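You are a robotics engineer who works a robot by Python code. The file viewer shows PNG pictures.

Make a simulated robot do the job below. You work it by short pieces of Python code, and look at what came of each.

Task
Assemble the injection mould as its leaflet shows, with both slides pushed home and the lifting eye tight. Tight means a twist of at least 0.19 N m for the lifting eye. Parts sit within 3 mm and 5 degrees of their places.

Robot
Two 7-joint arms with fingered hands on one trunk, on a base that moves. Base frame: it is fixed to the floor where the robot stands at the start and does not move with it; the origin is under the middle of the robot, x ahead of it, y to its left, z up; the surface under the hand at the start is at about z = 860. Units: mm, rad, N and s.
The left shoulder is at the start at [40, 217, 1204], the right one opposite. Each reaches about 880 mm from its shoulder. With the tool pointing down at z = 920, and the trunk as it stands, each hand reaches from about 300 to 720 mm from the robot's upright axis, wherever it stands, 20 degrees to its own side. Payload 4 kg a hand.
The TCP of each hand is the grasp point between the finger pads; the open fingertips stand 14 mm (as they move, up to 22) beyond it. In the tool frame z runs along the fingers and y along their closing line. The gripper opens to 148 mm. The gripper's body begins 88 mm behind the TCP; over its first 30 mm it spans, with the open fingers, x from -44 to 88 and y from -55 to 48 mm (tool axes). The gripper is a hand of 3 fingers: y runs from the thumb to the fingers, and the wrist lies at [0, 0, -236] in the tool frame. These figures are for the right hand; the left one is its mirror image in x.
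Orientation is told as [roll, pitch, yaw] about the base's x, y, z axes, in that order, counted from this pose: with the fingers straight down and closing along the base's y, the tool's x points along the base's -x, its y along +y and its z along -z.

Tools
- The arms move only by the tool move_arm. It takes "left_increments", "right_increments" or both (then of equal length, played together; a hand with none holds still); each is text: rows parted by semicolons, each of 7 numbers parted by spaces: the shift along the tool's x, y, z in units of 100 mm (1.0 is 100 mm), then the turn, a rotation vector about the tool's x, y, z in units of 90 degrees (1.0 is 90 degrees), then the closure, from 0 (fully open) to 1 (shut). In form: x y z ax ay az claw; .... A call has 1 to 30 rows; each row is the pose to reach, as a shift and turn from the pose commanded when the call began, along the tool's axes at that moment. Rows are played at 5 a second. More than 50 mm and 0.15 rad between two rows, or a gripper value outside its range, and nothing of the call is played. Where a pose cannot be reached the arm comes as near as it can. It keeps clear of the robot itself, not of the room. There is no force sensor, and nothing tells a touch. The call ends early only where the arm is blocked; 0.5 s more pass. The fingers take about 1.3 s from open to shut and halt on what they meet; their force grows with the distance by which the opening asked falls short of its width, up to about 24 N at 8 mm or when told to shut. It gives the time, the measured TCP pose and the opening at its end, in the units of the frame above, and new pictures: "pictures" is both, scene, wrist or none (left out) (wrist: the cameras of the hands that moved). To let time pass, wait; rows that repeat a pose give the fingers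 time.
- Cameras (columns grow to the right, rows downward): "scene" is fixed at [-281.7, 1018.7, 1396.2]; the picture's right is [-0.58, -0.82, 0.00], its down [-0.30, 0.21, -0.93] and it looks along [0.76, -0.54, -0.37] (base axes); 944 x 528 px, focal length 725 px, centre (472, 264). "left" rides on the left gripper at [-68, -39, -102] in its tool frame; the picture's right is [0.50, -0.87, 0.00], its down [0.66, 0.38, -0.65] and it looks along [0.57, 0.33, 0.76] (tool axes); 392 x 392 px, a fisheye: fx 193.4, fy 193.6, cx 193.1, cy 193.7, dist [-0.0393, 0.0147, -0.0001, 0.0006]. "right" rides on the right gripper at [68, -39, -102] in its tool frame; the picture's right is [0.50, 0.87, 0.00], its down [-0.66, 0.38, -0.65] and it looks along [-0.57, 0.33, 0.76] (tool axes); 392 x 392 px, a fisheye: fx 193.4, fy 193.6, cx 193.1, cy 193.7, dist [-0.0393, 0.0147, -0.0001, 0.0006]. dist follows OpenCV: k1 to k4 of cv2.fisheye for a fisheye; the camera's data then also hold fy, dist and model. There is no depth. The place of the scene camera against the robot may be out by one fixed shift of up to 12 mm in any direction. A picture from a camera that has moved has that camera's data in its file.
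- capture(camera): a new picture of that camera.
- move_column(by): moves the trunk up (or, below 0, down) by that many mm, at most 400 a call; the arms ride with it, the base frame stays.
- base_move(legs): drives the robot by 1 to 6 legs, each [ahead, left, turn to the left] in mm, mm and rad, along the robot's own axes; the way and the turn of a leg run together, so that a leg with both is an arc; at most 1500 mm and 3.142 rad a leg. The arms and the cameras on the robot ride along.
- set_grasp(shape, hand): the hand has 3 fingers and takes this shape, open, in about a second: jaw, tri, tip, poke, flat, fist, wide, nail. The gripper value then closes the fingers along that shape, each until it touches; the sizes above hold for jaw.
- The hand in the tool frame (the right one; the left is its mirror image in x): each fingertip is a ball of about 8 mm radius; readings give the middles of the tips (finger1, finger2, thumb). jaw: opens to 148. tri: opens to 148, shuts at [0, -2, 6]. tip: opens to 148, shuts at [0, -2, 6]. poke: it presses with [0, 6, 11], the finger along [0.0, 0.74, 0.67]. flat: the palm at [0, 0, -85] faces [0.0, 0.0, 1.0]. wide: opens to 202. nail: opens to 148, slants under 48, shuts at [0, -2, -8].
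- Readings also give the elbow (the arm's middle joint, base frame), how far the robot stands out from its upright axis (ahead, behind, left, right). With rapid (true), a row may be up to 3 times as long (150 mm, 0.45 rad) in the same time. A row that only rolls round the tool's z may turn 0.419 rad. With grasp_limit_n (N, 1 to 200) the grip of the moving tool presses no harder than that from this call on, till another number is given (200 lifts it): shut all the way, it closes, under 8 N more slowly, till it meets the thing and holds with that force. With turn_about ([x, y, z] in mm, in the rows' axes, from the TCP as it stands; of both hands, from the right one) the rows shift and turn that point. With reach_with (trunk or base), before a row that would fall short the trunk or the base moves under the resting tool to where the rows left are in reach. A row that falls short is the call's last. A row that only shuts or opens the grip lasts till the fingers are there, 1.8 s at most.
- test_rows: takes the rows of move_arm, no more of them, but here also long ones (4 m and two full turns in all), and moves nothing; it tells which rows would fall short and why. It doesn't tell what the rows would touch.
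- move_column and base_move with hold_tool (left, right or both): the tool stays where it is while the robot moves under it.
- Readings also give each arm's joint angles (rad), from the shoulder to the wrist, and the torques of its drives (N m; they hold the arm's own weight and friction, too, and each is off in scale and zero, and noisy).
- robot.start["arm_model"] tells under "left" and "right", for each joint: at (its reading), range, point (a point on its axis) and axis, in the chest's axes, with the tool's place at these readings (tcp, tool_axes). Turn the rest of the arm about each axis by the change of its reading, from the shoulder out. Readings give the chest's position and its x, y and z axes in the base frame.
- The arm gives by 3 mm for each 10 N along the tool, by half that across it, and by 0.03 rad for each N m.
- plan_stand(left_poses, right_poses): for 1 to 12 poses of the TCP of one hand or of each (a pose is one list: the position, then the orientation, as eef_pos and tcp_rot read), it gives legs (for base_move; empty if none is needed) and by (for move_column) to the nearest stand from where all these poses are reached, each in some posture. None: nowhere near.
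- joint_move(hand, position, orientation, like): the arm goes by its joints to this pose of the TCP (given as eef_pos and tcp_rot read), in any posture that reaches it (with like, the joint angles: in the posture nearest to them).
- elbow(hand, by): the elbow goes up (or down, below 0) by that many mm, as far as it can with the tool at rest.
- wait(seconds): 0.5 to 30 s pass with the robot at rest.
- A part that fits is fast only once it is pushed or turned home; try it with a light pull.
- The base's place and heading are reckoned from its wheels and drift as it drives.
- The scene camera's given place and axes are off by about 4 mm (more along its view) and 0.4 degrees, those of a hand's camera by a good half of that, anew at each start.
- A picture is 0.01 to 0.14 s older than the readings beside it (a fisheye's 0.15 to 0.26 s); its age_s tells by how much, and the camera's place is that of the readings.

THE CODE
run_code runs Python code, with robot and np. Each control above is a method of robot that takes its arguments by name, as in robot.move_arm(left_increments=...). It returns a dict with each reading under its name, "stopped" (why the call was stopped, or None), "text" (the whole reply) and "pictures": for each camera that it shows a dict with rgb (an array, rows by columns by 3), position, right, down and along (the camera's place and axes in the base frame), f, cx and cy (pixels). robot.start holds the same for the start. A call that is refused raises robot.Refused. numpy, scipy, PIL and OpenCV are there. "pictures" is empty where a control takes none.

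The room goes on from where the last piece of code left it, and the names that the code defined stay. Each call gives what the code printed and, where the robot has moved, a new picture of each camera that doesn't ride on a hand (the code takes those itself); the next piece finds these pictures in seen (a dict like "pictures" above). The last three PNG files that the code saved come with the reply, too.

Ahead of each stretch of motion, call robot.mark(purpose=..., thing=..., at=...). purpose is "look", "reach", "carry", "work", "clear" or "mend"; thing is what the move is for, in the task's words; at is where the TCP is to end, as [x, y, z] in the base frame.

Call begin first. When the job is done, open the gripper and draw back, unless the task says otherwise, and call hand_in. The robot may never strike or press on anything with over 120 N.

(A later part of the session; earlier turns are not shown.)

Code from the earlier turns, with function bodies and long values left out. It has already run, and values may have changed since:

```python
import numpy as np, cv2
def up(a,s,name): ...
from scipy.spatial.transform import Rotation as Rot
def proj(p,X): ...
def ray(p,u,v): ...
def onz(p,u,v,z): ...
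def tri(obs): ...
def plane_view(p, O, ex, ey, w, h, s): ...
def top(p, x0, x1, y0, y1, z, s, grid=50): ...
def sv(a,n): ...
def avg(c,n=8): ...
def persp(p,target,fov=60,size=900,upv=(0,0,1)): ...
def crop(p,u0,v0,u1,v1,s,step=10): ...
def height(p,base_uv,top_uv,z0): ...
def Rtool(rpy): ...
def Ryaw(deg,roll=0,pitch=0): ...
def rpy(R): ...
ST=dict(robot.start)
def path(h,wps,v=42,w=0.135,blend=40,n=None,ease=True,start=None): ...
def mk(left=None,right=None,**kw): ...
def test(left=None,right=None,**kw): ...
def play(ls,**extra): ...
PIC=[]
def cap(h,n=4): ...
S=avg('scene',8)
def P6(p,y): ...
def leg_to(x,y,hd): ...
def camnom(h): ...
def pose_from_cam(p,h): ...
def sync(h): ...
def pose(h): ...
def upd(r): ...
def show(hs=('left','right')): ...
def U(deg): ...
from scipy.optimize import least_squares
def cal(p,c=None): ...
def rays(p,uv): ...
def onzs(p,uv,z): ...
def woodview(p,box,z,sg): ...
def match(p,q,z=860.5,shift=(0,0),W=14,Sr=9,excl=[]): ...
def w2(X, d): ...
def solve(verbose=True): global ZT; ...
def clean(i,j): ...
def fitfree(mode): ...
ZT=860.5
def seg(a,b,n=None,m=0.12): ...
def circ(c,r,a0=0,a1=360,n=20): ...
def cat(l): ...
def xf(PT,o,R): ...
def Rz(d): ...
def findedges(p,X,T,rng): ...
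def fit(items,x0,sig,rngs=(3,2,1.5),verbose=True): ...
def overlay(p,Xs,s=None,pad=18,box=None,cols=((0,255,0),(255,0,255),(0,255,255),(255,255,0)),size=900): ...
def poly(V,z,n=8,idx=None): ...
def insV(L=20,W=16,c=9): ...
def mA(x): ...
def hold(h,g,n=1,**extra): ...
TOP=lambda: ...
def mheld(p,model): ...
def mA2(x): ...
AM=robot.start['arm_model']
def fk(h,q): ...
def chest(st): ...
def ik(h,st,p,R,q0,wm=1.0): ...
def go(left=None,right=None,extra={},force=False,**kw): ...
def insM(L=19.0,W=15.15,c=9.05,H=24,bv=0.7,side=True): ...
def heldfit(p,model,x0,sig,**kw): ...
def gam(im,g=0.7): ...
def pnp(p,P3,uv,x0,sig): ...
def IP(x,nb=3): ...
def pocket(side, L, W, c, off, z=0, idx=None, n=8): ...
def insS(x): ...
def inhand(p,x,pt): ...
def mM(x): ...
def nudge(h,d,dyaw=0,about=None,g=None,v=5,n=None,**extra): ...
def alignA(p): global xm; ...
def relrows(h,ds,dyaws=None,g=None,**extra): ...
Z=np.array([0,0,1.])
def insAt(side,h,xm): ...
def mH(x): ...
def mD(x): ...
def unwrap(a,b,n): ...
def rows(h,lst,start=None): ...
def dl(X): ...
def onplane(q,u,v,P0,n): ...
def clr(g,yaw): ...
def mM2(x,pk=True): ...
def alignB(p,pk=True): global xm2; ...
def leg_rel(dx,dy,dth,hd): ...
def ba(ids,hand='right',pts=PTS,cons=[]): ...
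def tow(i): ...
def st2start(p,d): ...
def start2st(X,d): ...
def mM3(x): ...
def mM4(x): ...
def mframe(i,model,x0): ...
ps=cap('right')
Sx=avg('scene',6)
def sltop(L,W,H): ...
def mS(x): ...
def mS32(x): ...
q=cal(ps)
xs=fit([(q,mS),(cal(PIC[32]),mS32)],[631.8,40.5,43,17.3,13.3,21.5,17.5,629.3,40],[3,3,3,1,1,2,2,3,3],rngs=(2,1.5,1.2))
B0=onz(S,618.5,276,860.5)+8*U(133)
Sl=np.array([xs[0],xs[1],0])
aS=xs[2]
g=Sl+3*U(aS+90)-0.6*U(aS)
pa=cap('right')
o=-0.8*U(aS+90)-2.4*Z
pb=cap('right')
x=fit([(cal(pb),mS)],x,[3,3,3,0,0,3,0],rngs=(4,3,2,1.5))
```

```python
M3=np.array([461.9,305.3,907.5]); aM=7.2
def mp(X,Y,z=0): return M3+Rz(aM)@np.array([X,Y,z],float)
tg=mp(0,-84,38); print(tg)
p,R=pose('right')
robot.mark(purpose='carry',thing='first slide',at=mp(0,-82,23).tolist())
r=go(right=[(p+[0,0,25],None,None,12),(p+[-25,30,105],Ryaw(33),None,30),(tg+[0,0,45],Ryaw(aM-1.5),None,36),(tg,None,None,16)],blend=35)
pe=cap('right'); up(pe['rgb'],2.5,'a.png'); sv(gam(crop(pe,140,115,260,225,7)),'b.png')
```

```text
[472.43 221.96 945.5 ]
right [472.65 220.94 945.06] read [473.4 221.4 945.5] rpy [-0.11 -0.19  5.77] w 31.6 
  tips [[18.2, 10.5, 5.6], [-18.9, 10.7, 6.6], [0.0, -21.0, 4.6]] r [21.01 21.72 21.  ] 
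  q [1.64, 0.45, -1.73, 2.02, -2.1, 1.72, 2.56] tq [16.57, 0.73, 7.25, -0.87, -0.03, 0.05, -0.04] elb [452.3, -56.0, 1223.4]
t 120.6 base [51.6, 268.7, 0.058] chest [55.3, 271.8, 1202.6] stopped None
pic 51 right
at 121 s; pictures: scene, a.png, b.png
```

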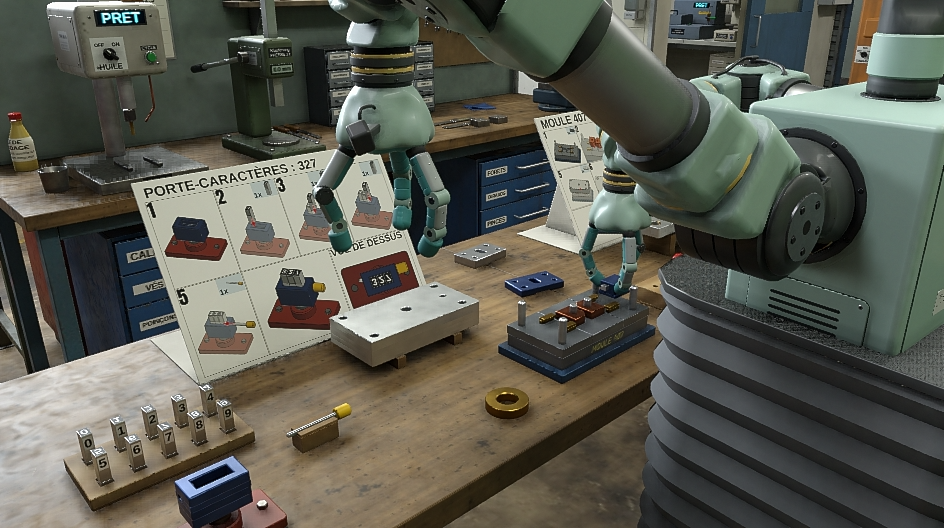

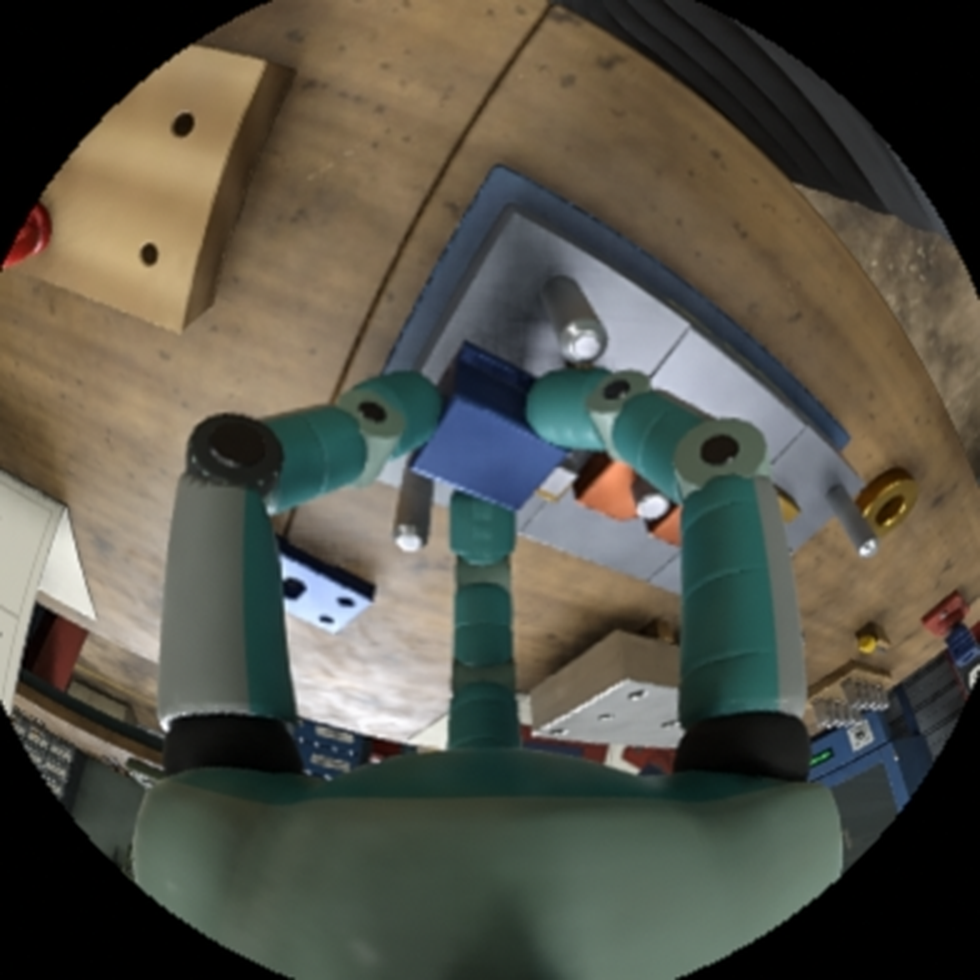

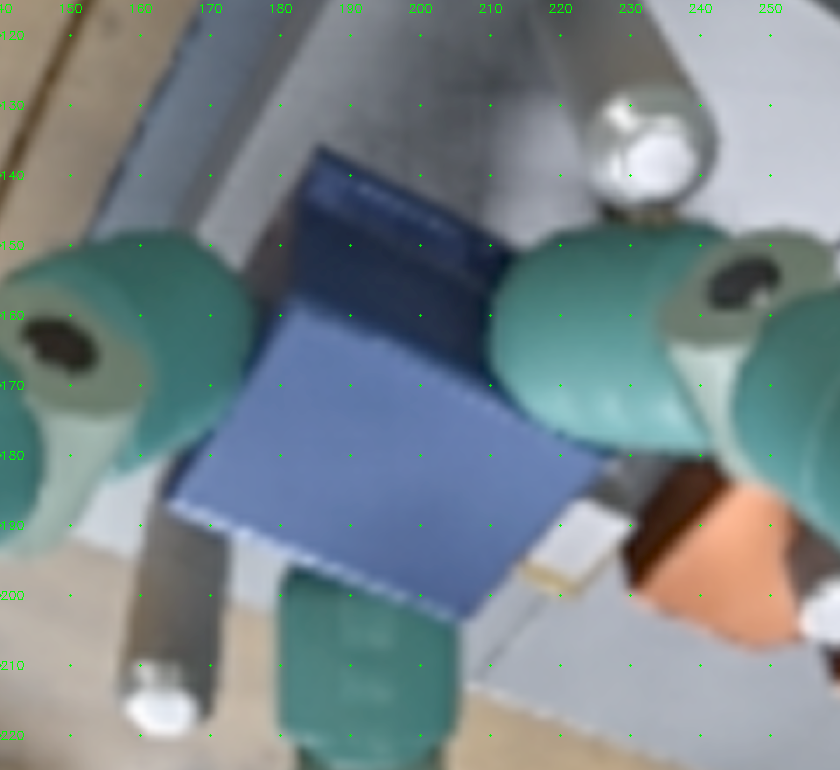

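```python
SP=np.array([(-13.3,-17.8,0),(-13.3,17.8,0),(13.3,17.8,0),(13.3,-17.8,0),(-18,-17.8,-22)])
XS=pnp(pe,lambda x:SP,np.array([(181.7,157.3),(227.3,181.3),(206.7,204),(163.6,187),(185.4,135.6)]),[0,0,-1,0,0,0],[5,5,3,5,6,6])
PIL={'NR':(-40.3,-79.7),'FR':(39.6,-88.3),'NL':(-40.3,88.3),'FL':(39.6,88.3)}
def mould_pts(p,d,x0=None,sz=2.0):
    q=cal(p); P3=np.array([v[0] for v in d],float); uv=np.array([v[1] for v in d],float); x0=np.array([*M3[:2],aM,907.5] if x0 is None else x0,float)
    s=least_squares(lambda x:np.concatenate([(proj(q,P3@Rz(x[2]).T+[x[0],x[1],x[3]])-uv).ravel()/0.5,[(x[3]-907.5)/sz]]),x0)
    print('mould',s.x,'res',(s.fun[:-1]*0.5).round(1)); return s.x
f=lambda u,v:(u/2.5-.3,v/2.5-.3)
x=mould_pts(pe,[((*PIL['NR'],37),(233.7,137.7)),((*PIL['FR'],37),(163,216.7)),((*PIL['NL'],37),f(868,547)),((-54.1,-104.1,0),f(511,206)),((-54.1,-36.6,0),f(690,327)),((-54.1,36.6,0),f(806,425))])
def mE(segs): return lambda x:xf(cat([seg([*a,0],[*b,0],10) for a,b in segs]),[x[0],x[1],x[3]],Rz(x[2]))
m=mE([((-54.1,-104),(-54.1,60)),((-54,-104.1),(-5,-104.1)),((-54,-36.55),(-28,-36.55)),((54.1,-30),(54.1,40))])
xm=fit([(cal(pe),m)],x,[2,2,1,1.5],rngs=(2,1.5,1.2))
def inM(X,xm): return Rz(-xm[2])@(X-[xm[0],xm[1],xm[3]])
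def slrep(p,XS,xm):
    print('tcp',inM(p['tcp0'],xm),'slide base centre',inM(inhand(p,XS,[0,0,-22]),xm),'front',inM(inhand(p,XS,[0,17.8,-22]),xm),'top',inM(inhand(p,XS,[0,0,0]),xm),'yaw',np.degrees(rpy(p['R0'])[2])+XS[3]-xm[2])
slrep(pe,XS,x); slrep(pe,XS,xm)
sv(overlay(cal(pe),[m(xm)[0]],size=800),'a.png')
```

```text
pnp [ 0.84  3.24 -0.56 -0.64 -1.99  1.48] rms px 0.51 sd [0.34 0.21 0.55 0.44 0.69 0.72]
mould [461.56 304.04   7.05 910.03] res [-0.9 -1.6 -0.3 -1.1  1.1  0.9  0.3  2.3  0.7  0.2  0.3  0.3]
fit [461.49 304.45   6.81 909.12] n 40 med|r| px 0.15
tcp [  0.81 -83.84  35.02] slide base centre [  1.2  -81.4   12.48] front [  1.79 -63.62  11.83] top [  1.72 -80.62  34.46] yaw -1.9223340707691126
tcp [  1.18 -84.25  35.93] slide base centre [  1.55 -81.81  13.39] front [  2.07 -64.03  12.74] top [  2.07 -81.03  35.37] yaw -1.6859013276501669
at 121 s; pictures: a.png
```

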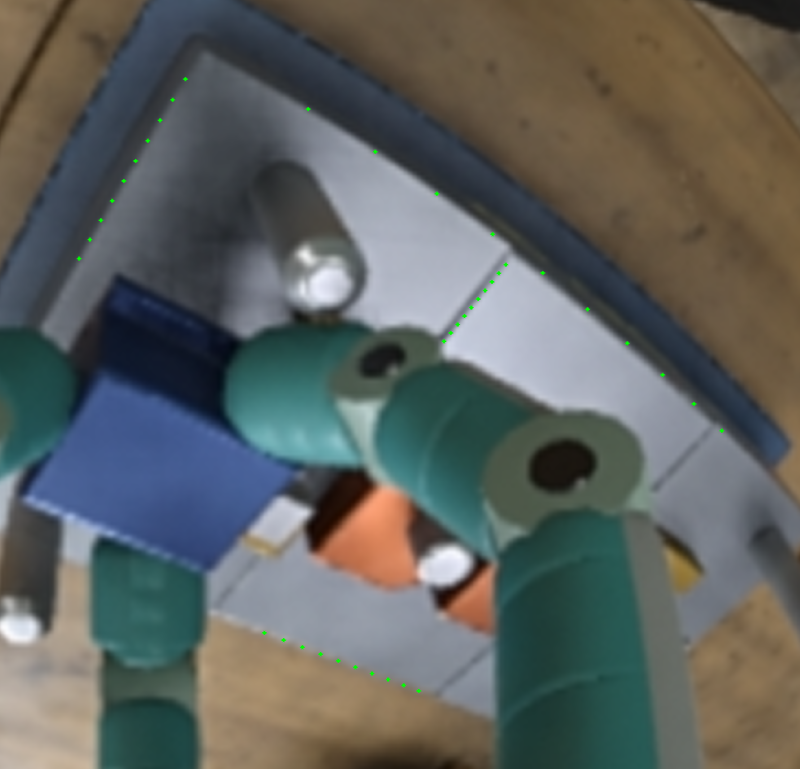

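```python
ex=U(xm[2]); ey=U(xm[2]+90)
o=-1.6*ex-1.6*ey
relrows('right',[o-1.5*Z,o-5*Z,o-9*Z,o-12*Z,o-13.8*Z],[-0.3]*5)
pf=cap('right')
xm=fit([(cal(pf),m)],xm,[2,2,1,2],rngs=(3,2,1.5,1.2)); slrep(pf,XS,xm)
Sx=avg('scene',6)
sv(np.hstack([gam(crop(pf,145,110,265,225,6.1))[:700],crop(Sx,585,275,640,325,14)[:700]]),'a.png')
```

```text
right [469.83 220.13 932.14] read [471.5 217.9 931.6] rpy [-0.11 -0.01  5.26] w 32.3 
  tips [[18.2, 10.5, 5.6], [-20.0, 11.0, 4.3], [-0.8, -22.2, 4.0]] r [21.01 22.83 22.21] 
  q [1.61, 0.46, -1.74, 2.02, -2.13, 1.7, 2.58] tq [16.44, 0.8, 7.3, -0.91, -0.08, 0.05, -0.03] elb [454.5, -59.2, 1213.9]
t 122.3 base [51.6, 268.7, 0.058] chest [55.4, 271.8, 1202.6] stopped None
moved [ -2.82  -0.81 -12.92]
pic 52 right
fit [460.99 305.55   6.73 909.66] n 36 med|r| px 0.16
tcp [ -1.23 -85.87  22.48] slide base centre [ -0.9  -83.43  -0.07] front [ -0.26 -65.66  -0.73] top [ -0.31 -82.65  21.9 ] yaw -2.1163683660053545
at 122 s; pictures: scene, a.png
```

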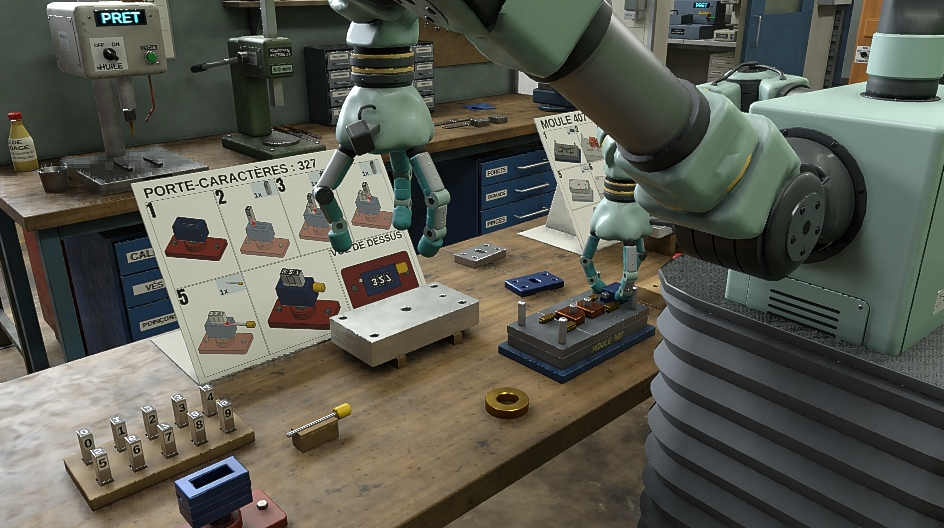

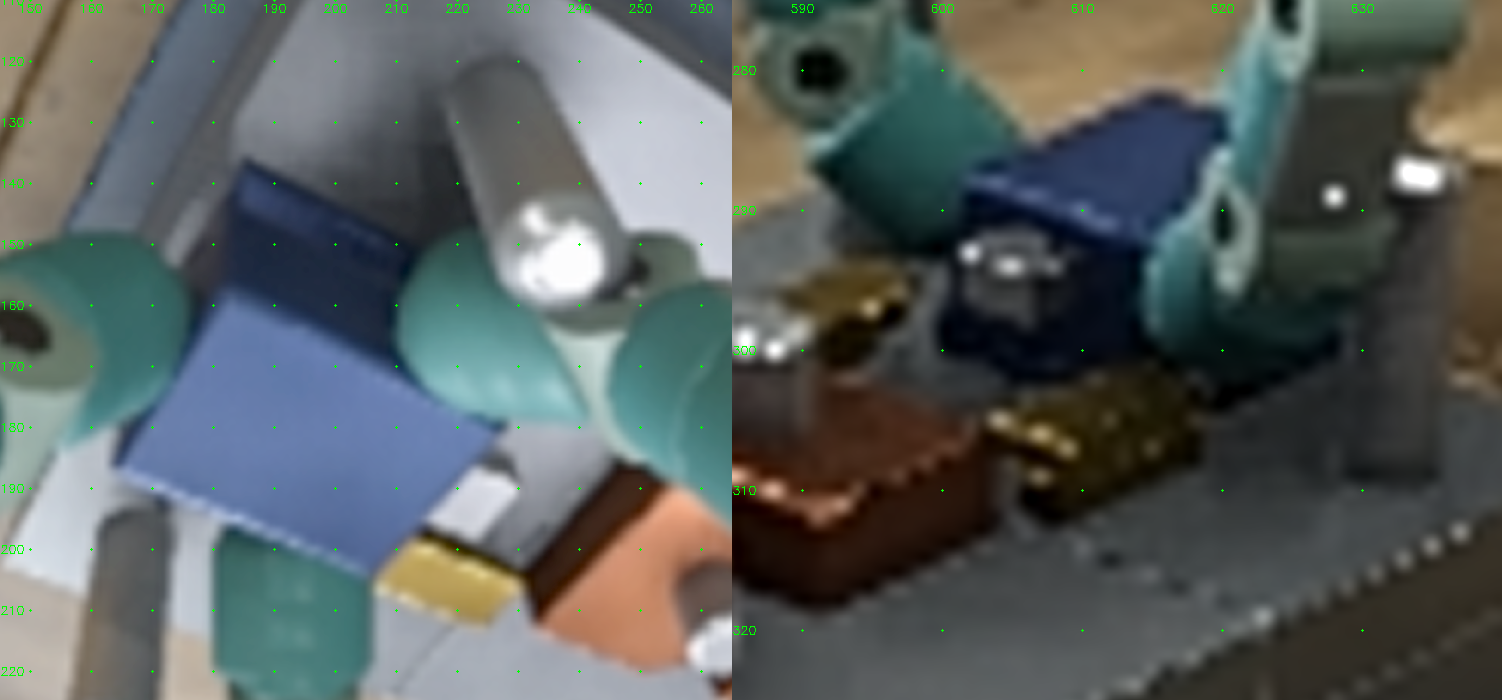

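```python
robot.mark(purpose='work',thing='first slide',at=mp(0,-30,20).tolist())
ex=U(xm[2]); ey=U(xm[2]+90)
relrows('right',[1.5*Z,2*Z+2*ey,2*Z+9*ey+0.5*ex,0*Z+18*ey+0.7*ex,-2*Z+25*ey+0.7*ex,-2.5*Z+30*ey+0.7*ex,-2.5*Z+34*ey+0.7*ex],[0,0,0.5,1.2,1.5,1.5,1.5],g=0.5)
pg=cap('right'); Sx=avg('scene',6)
sv(np.hstack([gam(crop(pg,110,70,280,235,4.25))[:700],crop(Sx,575,270,640,325,12.8)[:700]]),'a.png')
```

```text
right [466.79 254.14 928.01] read [466.4 253.5 928.5] rpy [-0.18  0.14  6.86] w 74.0 
  tips [[39.3, 23.5, 5.9], [-38.4, 22.3, 5.8], [0.2, -44.1, 6.3]] r [45.79 44.41 44.1 ] 
  q [1.6, 0.36, -1.73, 1.97, -2.13, 1.71, 2.6] tq [15.86, -0.26, 7.23, -0.81, -0.05, -0.05, 0.05] elb [458.6, -25.3, 1208.4]
t 124.1 base [51.6, 268.6, 0.058] chest [55.2, 272.1, 1202.6] stopped None
moved [-3.04 34.01 -4.13]
pic 53 right
at 124 s; pictures: scene, a.png
```

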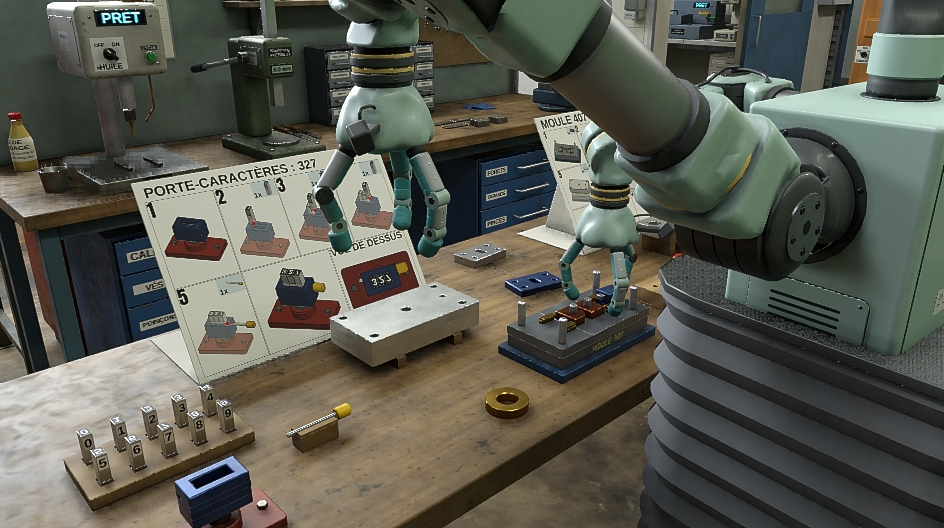

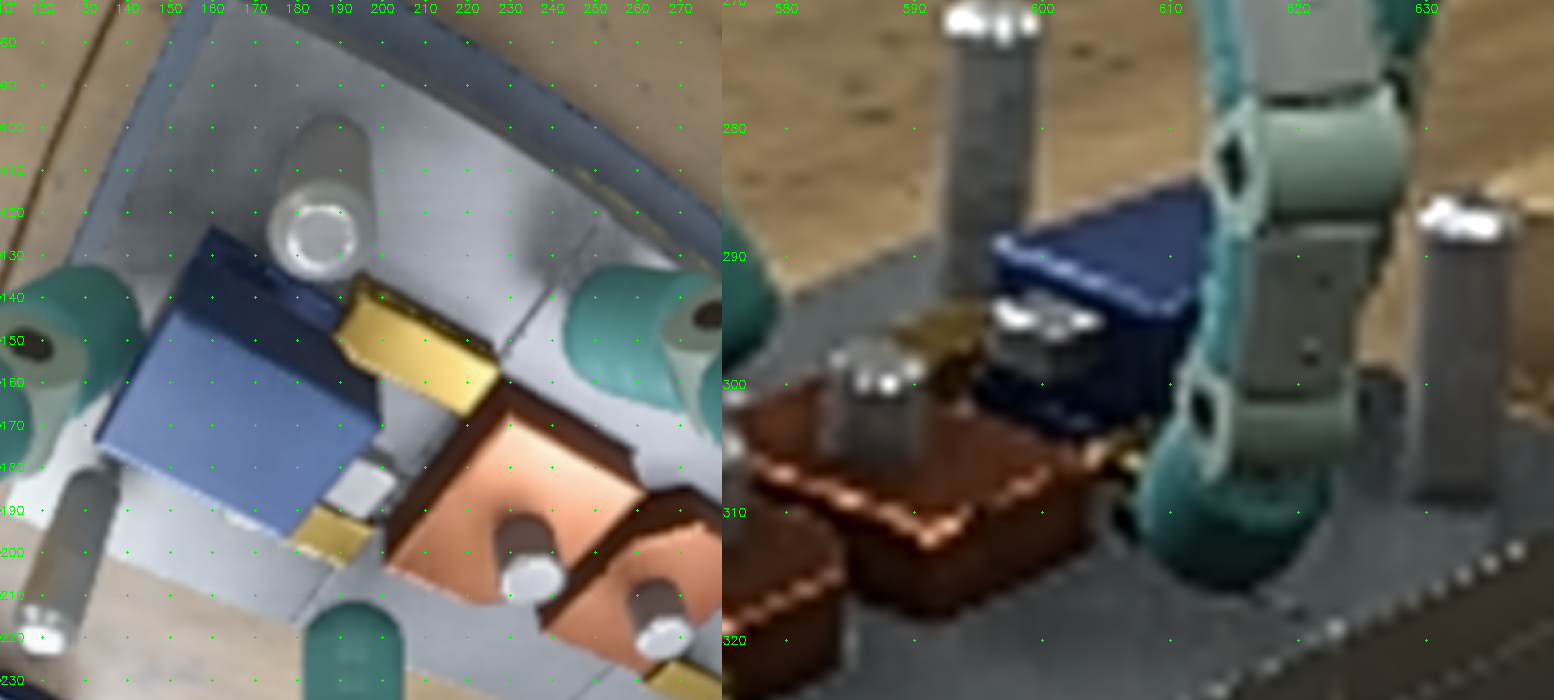

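```python
def slidefit(p,xm,side,Y0,X0=-0.5,draw=True):
    q=cal(p); base=Rz(xm[2]); o=np.array([xm[0],xm[1],xm[3]])
    mm=lambda x:xf(xf(sltop(17.8,13.3,x[3]),[x[0],x[1],0],Rz(x[2]+(0 if side<0 else 180))),o,base)
    x=fit([(q,mm)],[X0,Y0,0,22],[2,3,2,0.7],rngs=(4,3,2,1.5)); return x,mm(x)[0]
relrows('right',[5*ey,11*ey,16*ey,20*ey,23*ey,23*ey])
ph=cap('right'); Sx=avg('scene',6)
m2=mE([((-54.1,-104),(-54.1,-25)),((-54,-104.1),(-5,-104.1)),((-54,-36.55),(-28,-36.55)),((54.1,-60),(54.1,-20)),((54,-36.55),(30,-36.55))])
xm=fit([(cal(ph),m2)],xm,[2,2,1,2],rngs=(4,3,2,1.5)); print('tcp',inM(ph['tcp0'],xm))
x,X=slidefit(ph,xm,-1,-53)
sv(np.hstack([gam(overlay(cal(ph),[m2(xm)[0],X],box=(100,60,270,225),s=4.25))[:700],crop(Sx,575,270,640,325,12.8)[:700]]),'a.png')
```

```text
right [463.23 275.6  930.01] read [464.  274.2 929.5] rpy [-0.26  0.18  6.88] w 75.6 
  tips [[39.3, 23.5, 5.9], [-38.4, 22.3, 5.8], [0.0, -47.3, 6.3]] r [45.79 44.41 47.3 ] 
  q [1.59, 0.3, -1.72, 1.94, -2.13, 1.72, 2.62] tq [15.93, -0.69, 7.64, -0.3, -0.01, -0.45, 0.04] elb [463.4, -3.2, 1205.7]
t 125.9 base [51.6, 268.6, 0.058] chest [55.4, 271.6, 1202.6] stopped None
moved [-3.56 21.46  2.  ]
pic 54 right
fit [460.34 305.94   7.06 909.35] n 50 med|r| px 0.16
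tcp [ -0.86 -30.46  20.66]
fit [  1.71 -51.61   0.28  20.77] n 32 med|r| px 0.17
at 126 s; pictures: scene, a.png
```

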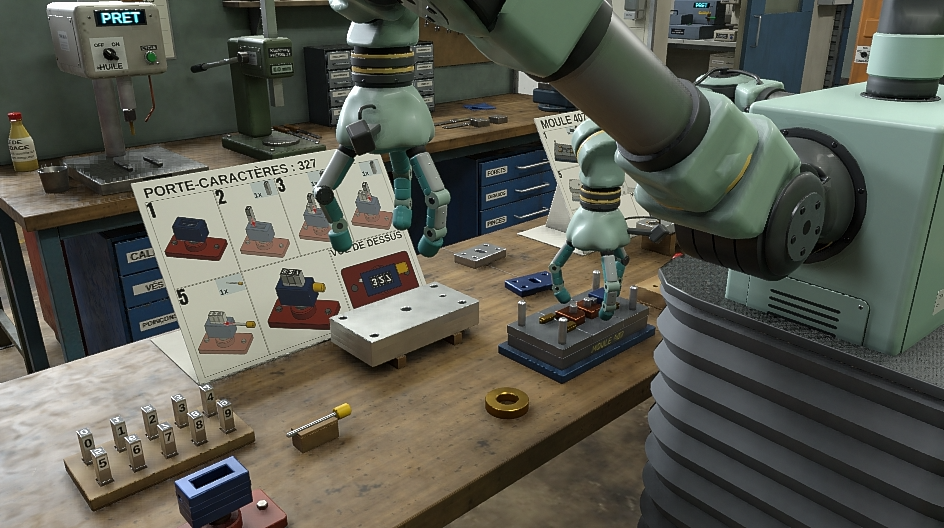

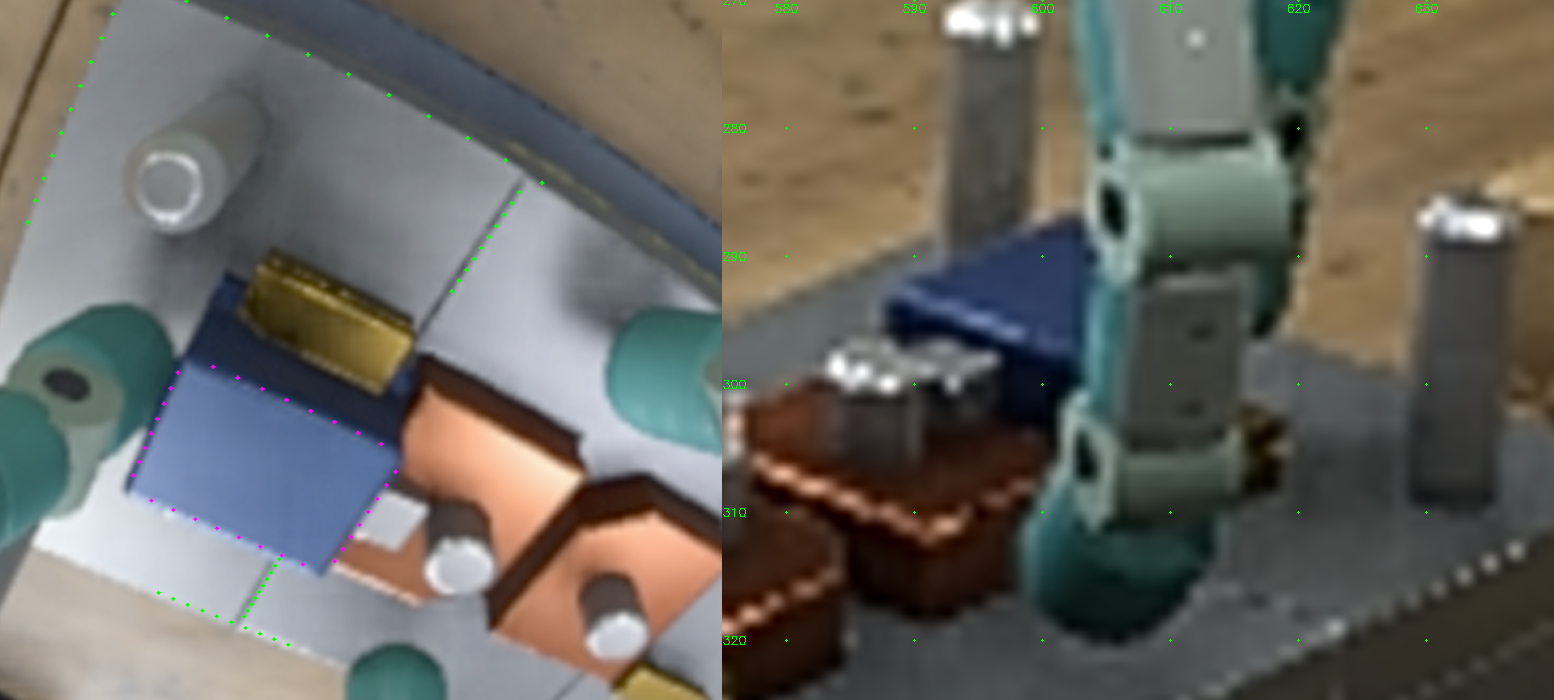

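```python
sv(gam(crop(ph,125,115,240,215,8)),'a.png')
q4=cal(PIC[4])
for nm,uv,z in (('nose',(240,204.7),880),('top1',(240.5,201),882.5),('top2',(245,207),882.5),('flange',(238.5,202.5),862)): print(nm,onz(q4,*uv,z))
f=lambda u,v:(u/2.5-.3,v/2.5-.3)
print('leaflet BR',onz(q4,*f(543,410),861),onz(cal(PIC[2]),*f(272,382),861))
print('leaflet TR',tri([(q4,*f(703,661)),(cal(PIC[2]),*f(248,676)),(cal(PIC[3]),*f(957,524))]))
print('press TR',tri([(q4,*f(265,599)),(cal(PIC[3]),*f(657,468))]))
print('green',[onz(q4,*f(*uv),888) for uv in ((540,512),(442,590),(373,546))])
qq=np.array(AM['right']['at']); 
for e4 in (0.04,0.3,0.6): qq[3]=e4; pts=fk('right',qq)[2]; print(e4,np.linalg.norm(pts[5]-pts[1]))
for st in [(130,-400,55,1204),(130,-400,55,1290),(135,-430,62,1290)]:
    for p,R in (([935,-425,885],Ryaw(-90,10,0)),([935,-425,885],Ryaw(60))):
        R=Rot.from_euler('x',10,degrees=True).as_matrix()@Ryaw(60)
    q,er,mg,j,pts=ik('right',st,[935,-425,885],R,np.array([2.0,1.1,-1.9,0.8,-2,1.7,0.5])); print(st,'err %.1f mg %.2f j%d'%(er,mg,j),q,'sh',pts[1].round(),'elb',pts[3].round(),'wr',pts[5].round())
```

```text
nose [ 941.24 -447.16  880.  ]
top1 [ 928.02 -434.54  882.5 ]
top2 [ 959.8  -442.01  882.5 ]
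flange [ 945.83 -453.2   862.  ]
leaflet BR [ 790.33 -395.95  861.  ] [ 782.38 -396.98  861.  ]
leaflet TR (array([ 930.26, -374.23, 1129.48]), [array([-0.5, -0.1]), array([ 0.5, -0.6]), array([0.5, 0.9])])
press TR (array([ 612.41, -524.23, 1123.46]), [array([-0.1, -0.4]), array([0.2, 0.5])])
green [array([ 874.77, -490.45,  888.  ]), array([ 877.83, -691.35,  888.  ]), array([ 752.23, -674.83,  888.  ])]
0.04 644.1612898530651
0.3 644.9639772821021
0.6 632.6214041413054
(130, -400, 55, 1204) err 0.0 mg 0.68 j3 [ 1.52  1.27 -1.89  0.88 -1.59  1.42  0.6 ] sh [ 333. -490. 1205.] elb [ 688. -577. 1188.] wr [ 935. -466. 1117.]
(130, -400, 55, 1290) err 0.0 mg 0.64 j4 [ 1.21  1.16 -1.77  0.68 -1.41  1.26  0.51] sh [ 333. -490. 1291.] elb [ 689. -544. 1224.] wr [ 935. -466. 1117.]
(135, -430, 62, 1290) err 0.0 mg 0.68 j3 [ 1.24  1.32 -1.89  0.83 -1.3   1.15  0.62] sh [ 347. -495. 1291.] elb [ 704. -561. 1243.] wr [ 935. -466. 1117.]
at 126 s; pictures: a.png
```

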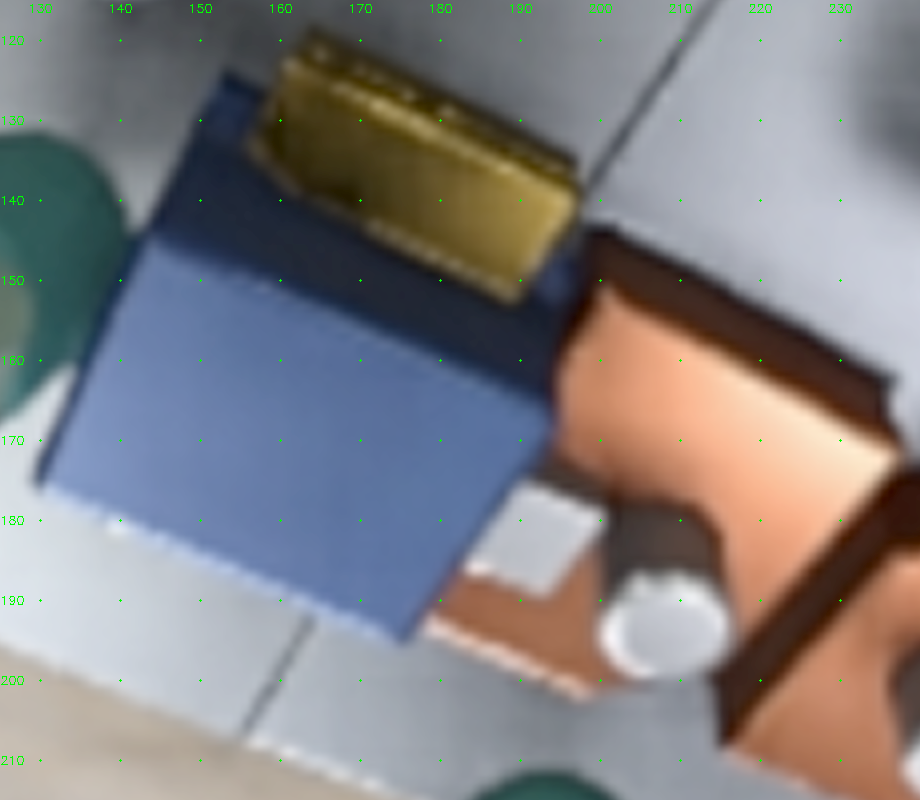

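```python
p,R=pose('right')
robot.mark(purpose='clear',thing='first slide',at=[470,150,1075])
r=go(right=[(p-6*ey+4*Z,None,None,8),(p-8*ey+55*Z,None,None,28),([480,130,1080],Ryaw(0),0.58)],blend=25)
robot.mark(purpose='reach',thing='second slide',at=[480,-110,1170])
r=upd(robot.move_column(by=90)); show(['right'])
lg=leg_to(157,-440,63); print(lg)
r=upd(robot.base_move(legs=[lg])); show()
pr=cap('right'); pl=cap('left')
up(np.hstack([pl['rgb'],pr['rgb']]),1.8,'a.png'); sv(top(cal(pr),300,800,-300,350,860.5,1.8,50),'b.png')
```

```text
right [ 481.22  130.72 1079.67] read [ 480.3  129.3 1079.4] rpy [ 0.56 -0.24 -0.07] w 61.5 
  tips [[34.4, 20.7, 6.4], [-33.5, 19.6, 5.9], [0.0, -38.7, 5.2]] r [40.15 38.81 38.7 ] 
  q [1.91, 0.71, -1.64, 2.04, -1.9, 1.92, 2.34] tq [14.87, -1.07, 6.19, -2.77, -0.09, 0.16, -0.04] elb [400.5, -145.9, 1303.2]
t 128.3 base [51.6, 268.7, 0.058] chest [55.0, 271.9, 1206.2] stopped None
right [ 480.25  128.98 1170.67] read [ 481.8  129.3 1170.6] rpy [ 0.45 -0.31  0.06] w 61.5 
  tips [[34.4, 20.7, 6.4], [-33.5, 19.6, 5.9], [0.0, -38.7, 5.2]] r [40.15 38.81 38.7 ] 
  q [1.92, 0.71, -1.65, 2.04, -1.89, 1.92, 2.34] tq [14.8, -1.01, 6.74, -2.39, 0.02, 0.17, -0.03] elb [394.4, -144.1, 1396.2]
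t 130.1 base [51.6, 268.7, 0.058] chest [54.9, 271.9, 1295.0] stopped None
[-313.4021092767488, -681.3104666292369, 1.0415574287564275]
left [ -25.62   38.91 1242.03] read [ -25.    40.1 1242. ] rpy [  -0.06   -0.19 -136.68] w 80.4 
  tips [[-42.3, 24.1, 5.8], [42.1, 24.5, 6.3], [0.0, -48.0, 6.0]] r [48.68 48.71 48.  ] 
  q [-0.0, 2.19, 0.16, 2.08, -1.47, 1.67, 1.29] tq [6.11, 11.64, 4.32, -2.62, -0.05, 0.17, 0.06] elb [-251.1, -127.9, 1509.7]
right [ 510.33 -166.77 1170.99] read [ 511.1 -166.7 1172. ] rpy [ 0.45 -0.24 56.29] w 61.5 
  tips [[34.4, 20.7, 6.4], [-33.5, 19.6, 5.9], [0.0, -38.7, 5.2]] r [40.15 38.81 38.7 ] 
  q [1.93, 0.71, -1.65, 2.04, -1.89, 1.92, 2.34] tq [14.25, -1.92, 6.52, -2.22, -0.07, 0.13, 0.06] elb [690.3, -390.6, 1397.8]
t 135.0 base [152.6, -447.9, 1.044] chest [156.2, -442.9, 1295.5] stopped None
pic 55 right
pic 56 left
at 135 s; pictures: scene, a.png, b.png
```

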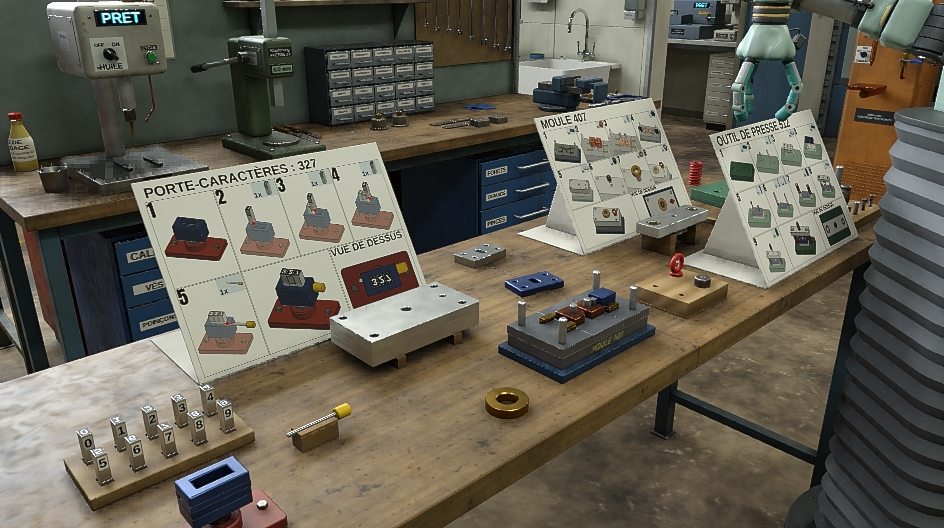

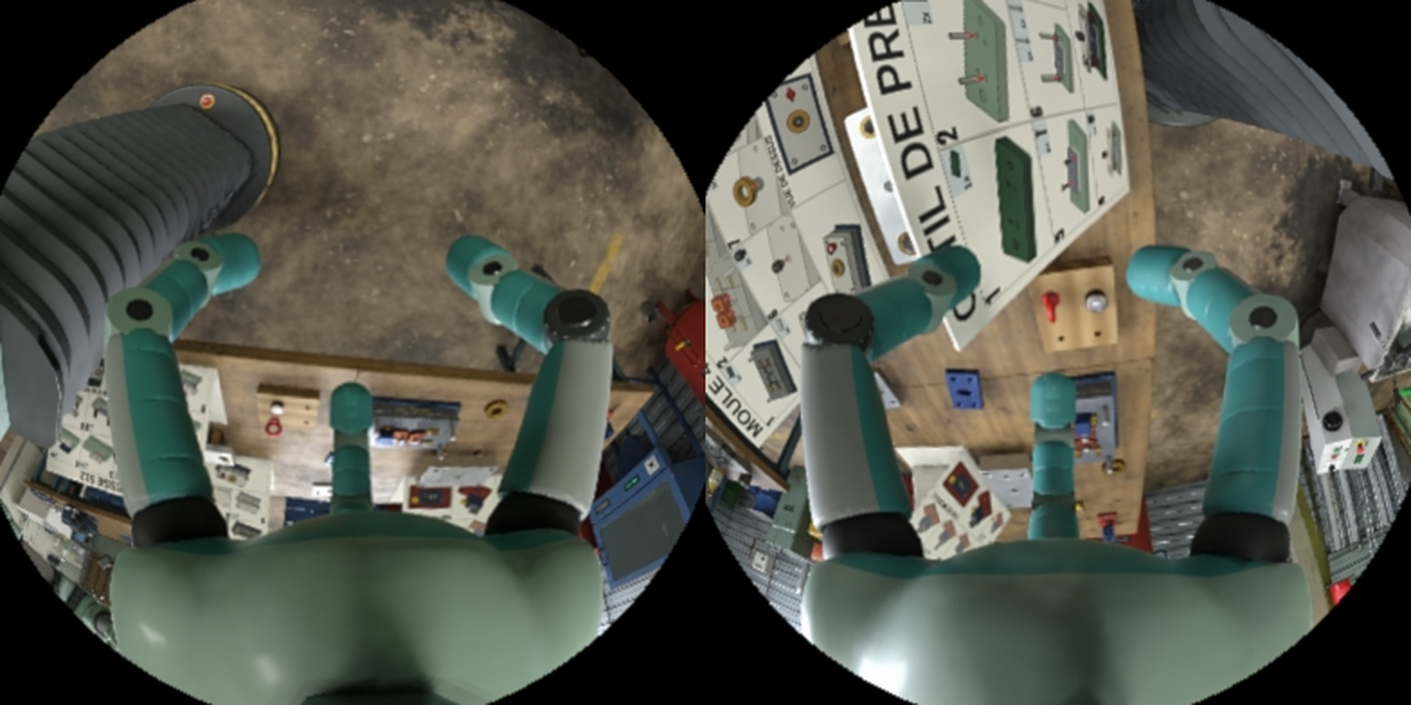

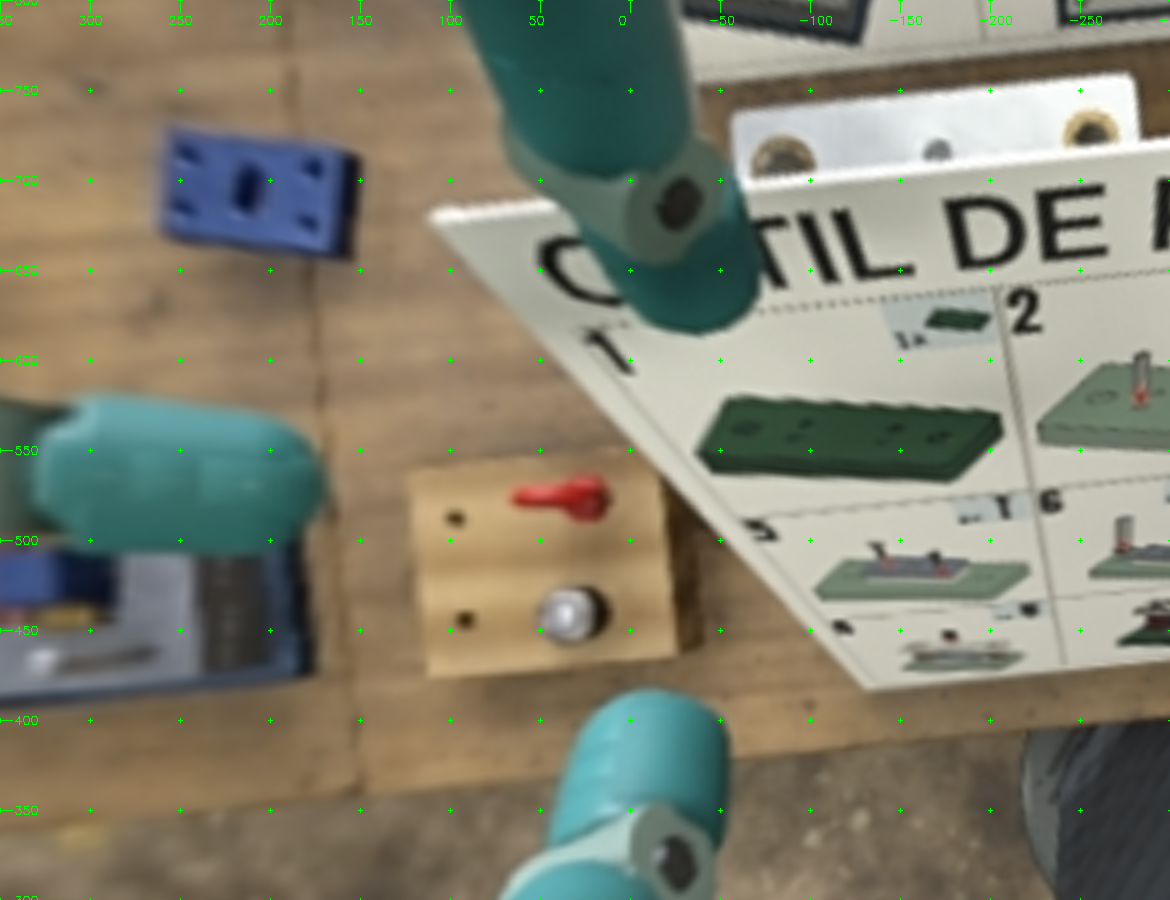

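```python
robot.mark(purpose='reach',thing='second slide',at=[964,-429,885])
r=go(right=[([760,-480,1185],Ryaw(53)),([925,-505,1120],Ryaw(50),None,36),([945,-495,985],Ryaw(50),None,30)],blend=60)
ps=cap('right'); q=cal(ps); up(ps['rgb'],2.5,'a.png'); sv(top(q,860,1020,-530,-350,882.5,5.5,10),'b.png')
```

```text
right [ 947.89 -496.06  987.08] read [ 946.3 -496.6  985.9] rpy [-0.06 -0.02 49.89] w 61.5 
  tips [[34.4, 20.7, 6.4], [-33.5, 19.6, 5.9], [0.0, -38.7, 5.2]] r [40.15 38.81 38.7 ] 
  q [1.53, 1.44, -1.79, 1.06, -1.92, 1.59, 0.87] tq [7.89, 1.62, 5.98, -1.54, -0.21, 0.14, 0.05] elb [712.2, -638.9, 1286.8]
t 140.4 base [152.6, -447.8, 1.044] chest [157.0, -444.8, 1295.0] stopped None
pic 57 right
at 140 s; pictures: scene, a.png, b.png
```

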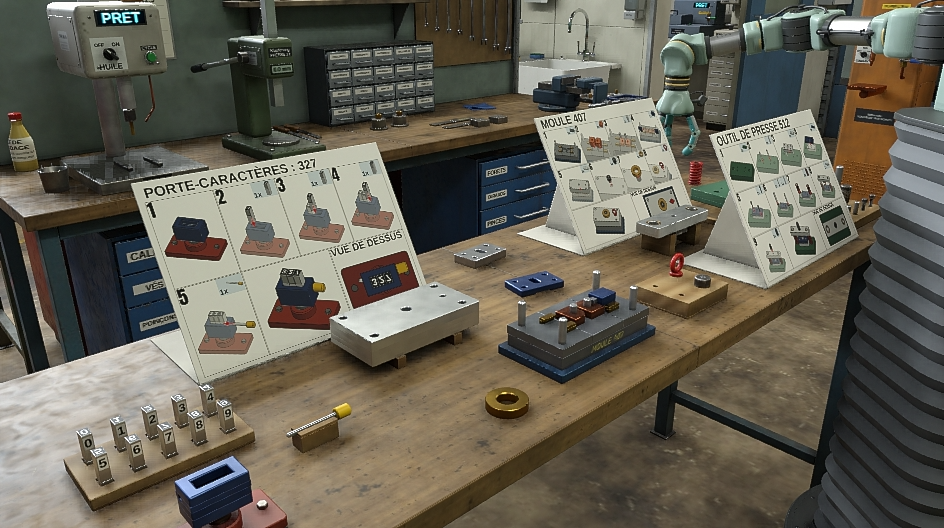

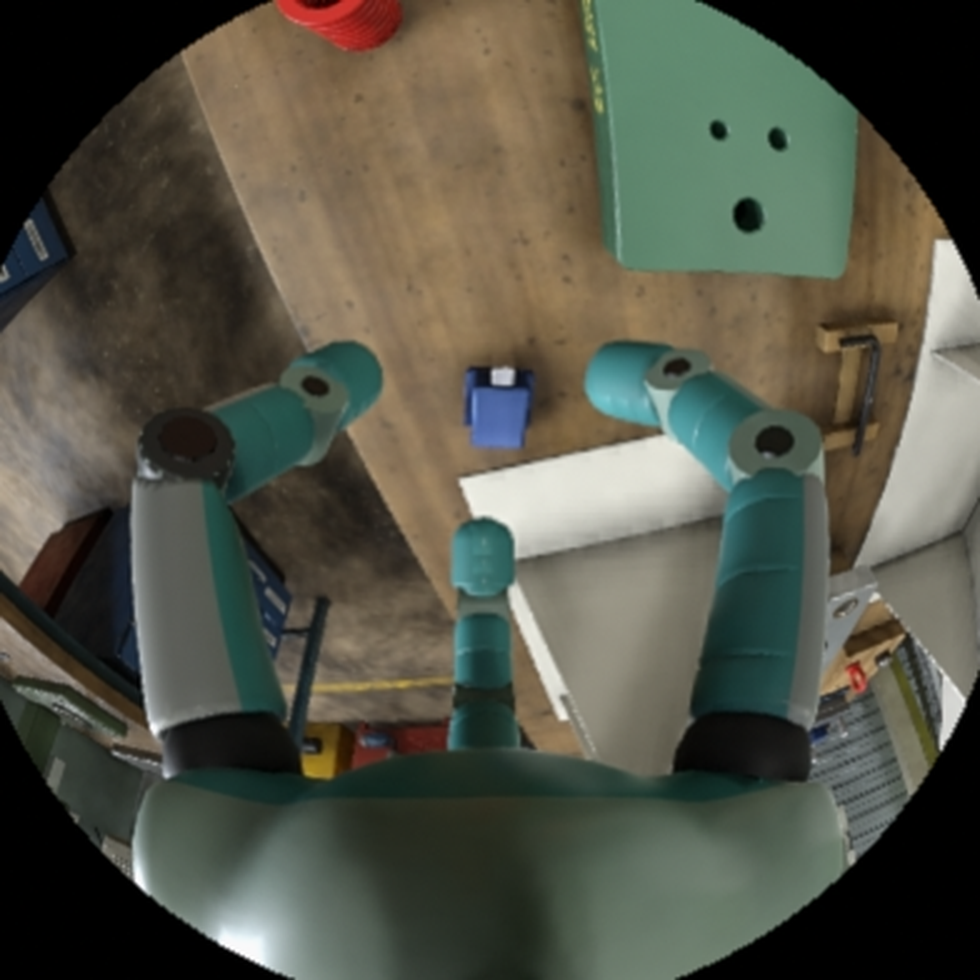

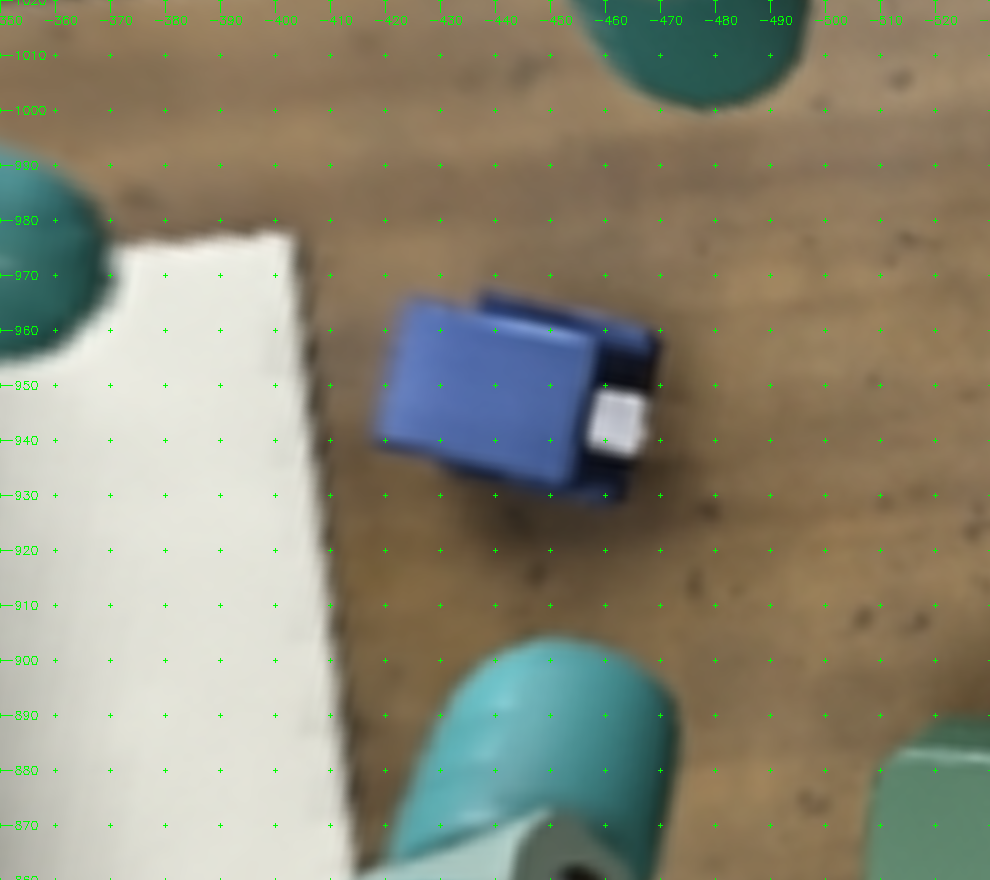

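```python
import inspect
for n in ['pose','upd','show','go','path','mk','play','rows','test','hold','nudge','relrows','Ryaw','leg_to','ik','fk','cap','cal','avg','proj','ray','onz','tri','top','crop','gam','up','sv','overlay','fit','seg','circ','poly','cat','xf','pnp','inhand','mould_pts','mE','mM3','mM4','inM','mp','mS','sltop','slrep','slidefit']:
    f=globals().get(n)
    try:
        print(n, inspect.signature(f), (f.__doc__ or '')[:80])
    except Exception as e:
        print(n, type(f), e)
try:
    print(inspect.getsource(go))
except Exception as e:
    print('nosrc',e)
show('right') if False else None
print(pose('right'))
p=cap('right')
print(p.keys())
sv(up(p['rgb'],2) if False else p['rgb'],'a.png') if False else None
```

```text
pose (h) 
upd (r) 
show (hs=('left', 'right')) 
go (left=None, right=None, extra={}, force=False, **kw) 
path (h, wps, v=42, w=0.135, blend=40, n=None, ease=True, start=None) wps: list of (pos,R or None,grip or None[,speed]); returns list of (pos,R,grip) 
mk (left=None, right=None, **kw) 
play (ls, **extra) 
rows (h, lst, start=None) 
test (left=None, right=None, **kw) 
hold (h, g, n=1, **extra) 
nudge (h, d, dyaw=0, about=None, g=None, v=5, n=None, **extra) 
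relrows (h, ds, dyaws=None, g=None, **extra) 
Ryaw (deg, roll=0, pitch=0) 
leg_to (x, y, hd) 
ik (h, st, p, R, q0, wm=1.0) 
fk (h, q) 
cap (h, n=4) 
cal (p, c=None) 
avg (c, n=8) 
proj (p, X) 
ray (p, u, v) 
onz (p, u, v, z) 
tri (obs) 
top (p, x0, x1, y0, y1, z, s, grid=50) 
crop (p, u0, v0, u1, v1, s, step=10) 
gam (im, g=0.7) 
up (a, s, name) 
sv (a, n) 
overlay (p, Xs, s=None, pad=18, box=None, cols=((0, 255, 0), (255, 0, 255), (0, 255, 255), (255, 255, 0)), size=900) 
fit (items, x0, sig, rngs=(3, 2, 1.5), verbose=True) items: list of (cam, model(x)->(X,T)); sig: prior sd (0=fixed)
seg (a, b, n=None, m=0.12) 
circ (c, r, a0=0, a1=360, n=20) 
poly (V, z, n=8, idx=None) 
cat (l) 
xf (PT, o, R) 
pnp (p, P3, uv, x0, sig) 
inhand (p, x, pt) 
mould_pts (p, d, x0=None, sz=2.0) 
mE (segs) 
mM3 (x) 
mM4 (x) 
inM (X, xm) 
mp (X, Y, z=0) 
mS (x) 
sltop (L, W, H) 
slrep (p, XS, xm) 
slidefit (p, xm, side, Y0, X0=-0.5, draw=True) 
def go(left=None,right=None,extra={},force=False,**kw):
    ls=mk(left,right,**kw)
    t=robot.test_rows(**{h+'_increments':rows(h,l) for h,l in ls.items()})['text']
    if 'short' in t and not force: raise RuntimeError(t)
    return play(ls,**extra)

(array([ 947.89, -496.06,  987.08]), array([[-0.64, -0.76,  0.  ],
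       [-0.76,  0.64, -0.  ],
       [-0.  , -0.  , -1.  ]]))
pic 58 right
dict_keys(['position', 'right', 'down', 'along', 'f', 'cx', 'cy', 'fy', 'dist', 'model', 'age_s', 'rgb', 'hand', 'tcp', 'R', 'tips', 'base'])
at 140 s; pictures: none, as the robot has not moved
```

```python
p=PIC[58]; q=cal(p)
print(p['tcp0'],ST.keys())
up(gam(p['rgb']),2.4,'a.png')
sv(gam(top(q,860,1040,-540,-360,882.5,5,20)),'b.png')
```

```text
[ 947.89 -496.06  987.08] dict_keys(['stopped', 'text', 'time_s', 'left_eef_pos', 'left_tcp_rot', 'left_grip_width', 'left_shape', 'left_fingertips', 'left_joint angles', 'left_joint torques', 'left_elbow', 'right_eef_pos', 'right_tcp_rot', 'right_grip_width', 'right_shape', 'right_fingertips', 'right_joint angles', 'right_joint torques', 'right_elbow', 'trunk travel left (down, up)', 'robot x, y, heading', 'stands out', 'chest position', 'chest axes', 'pictures', 'arm_model', "right joints allow a turn about the tool's z of", "left joints allow a turn about the tool's z of", 'left hand out of reach, approached as far as the arm can', 'cut short'])
at 140 s; pictures: a.png, b.png
```

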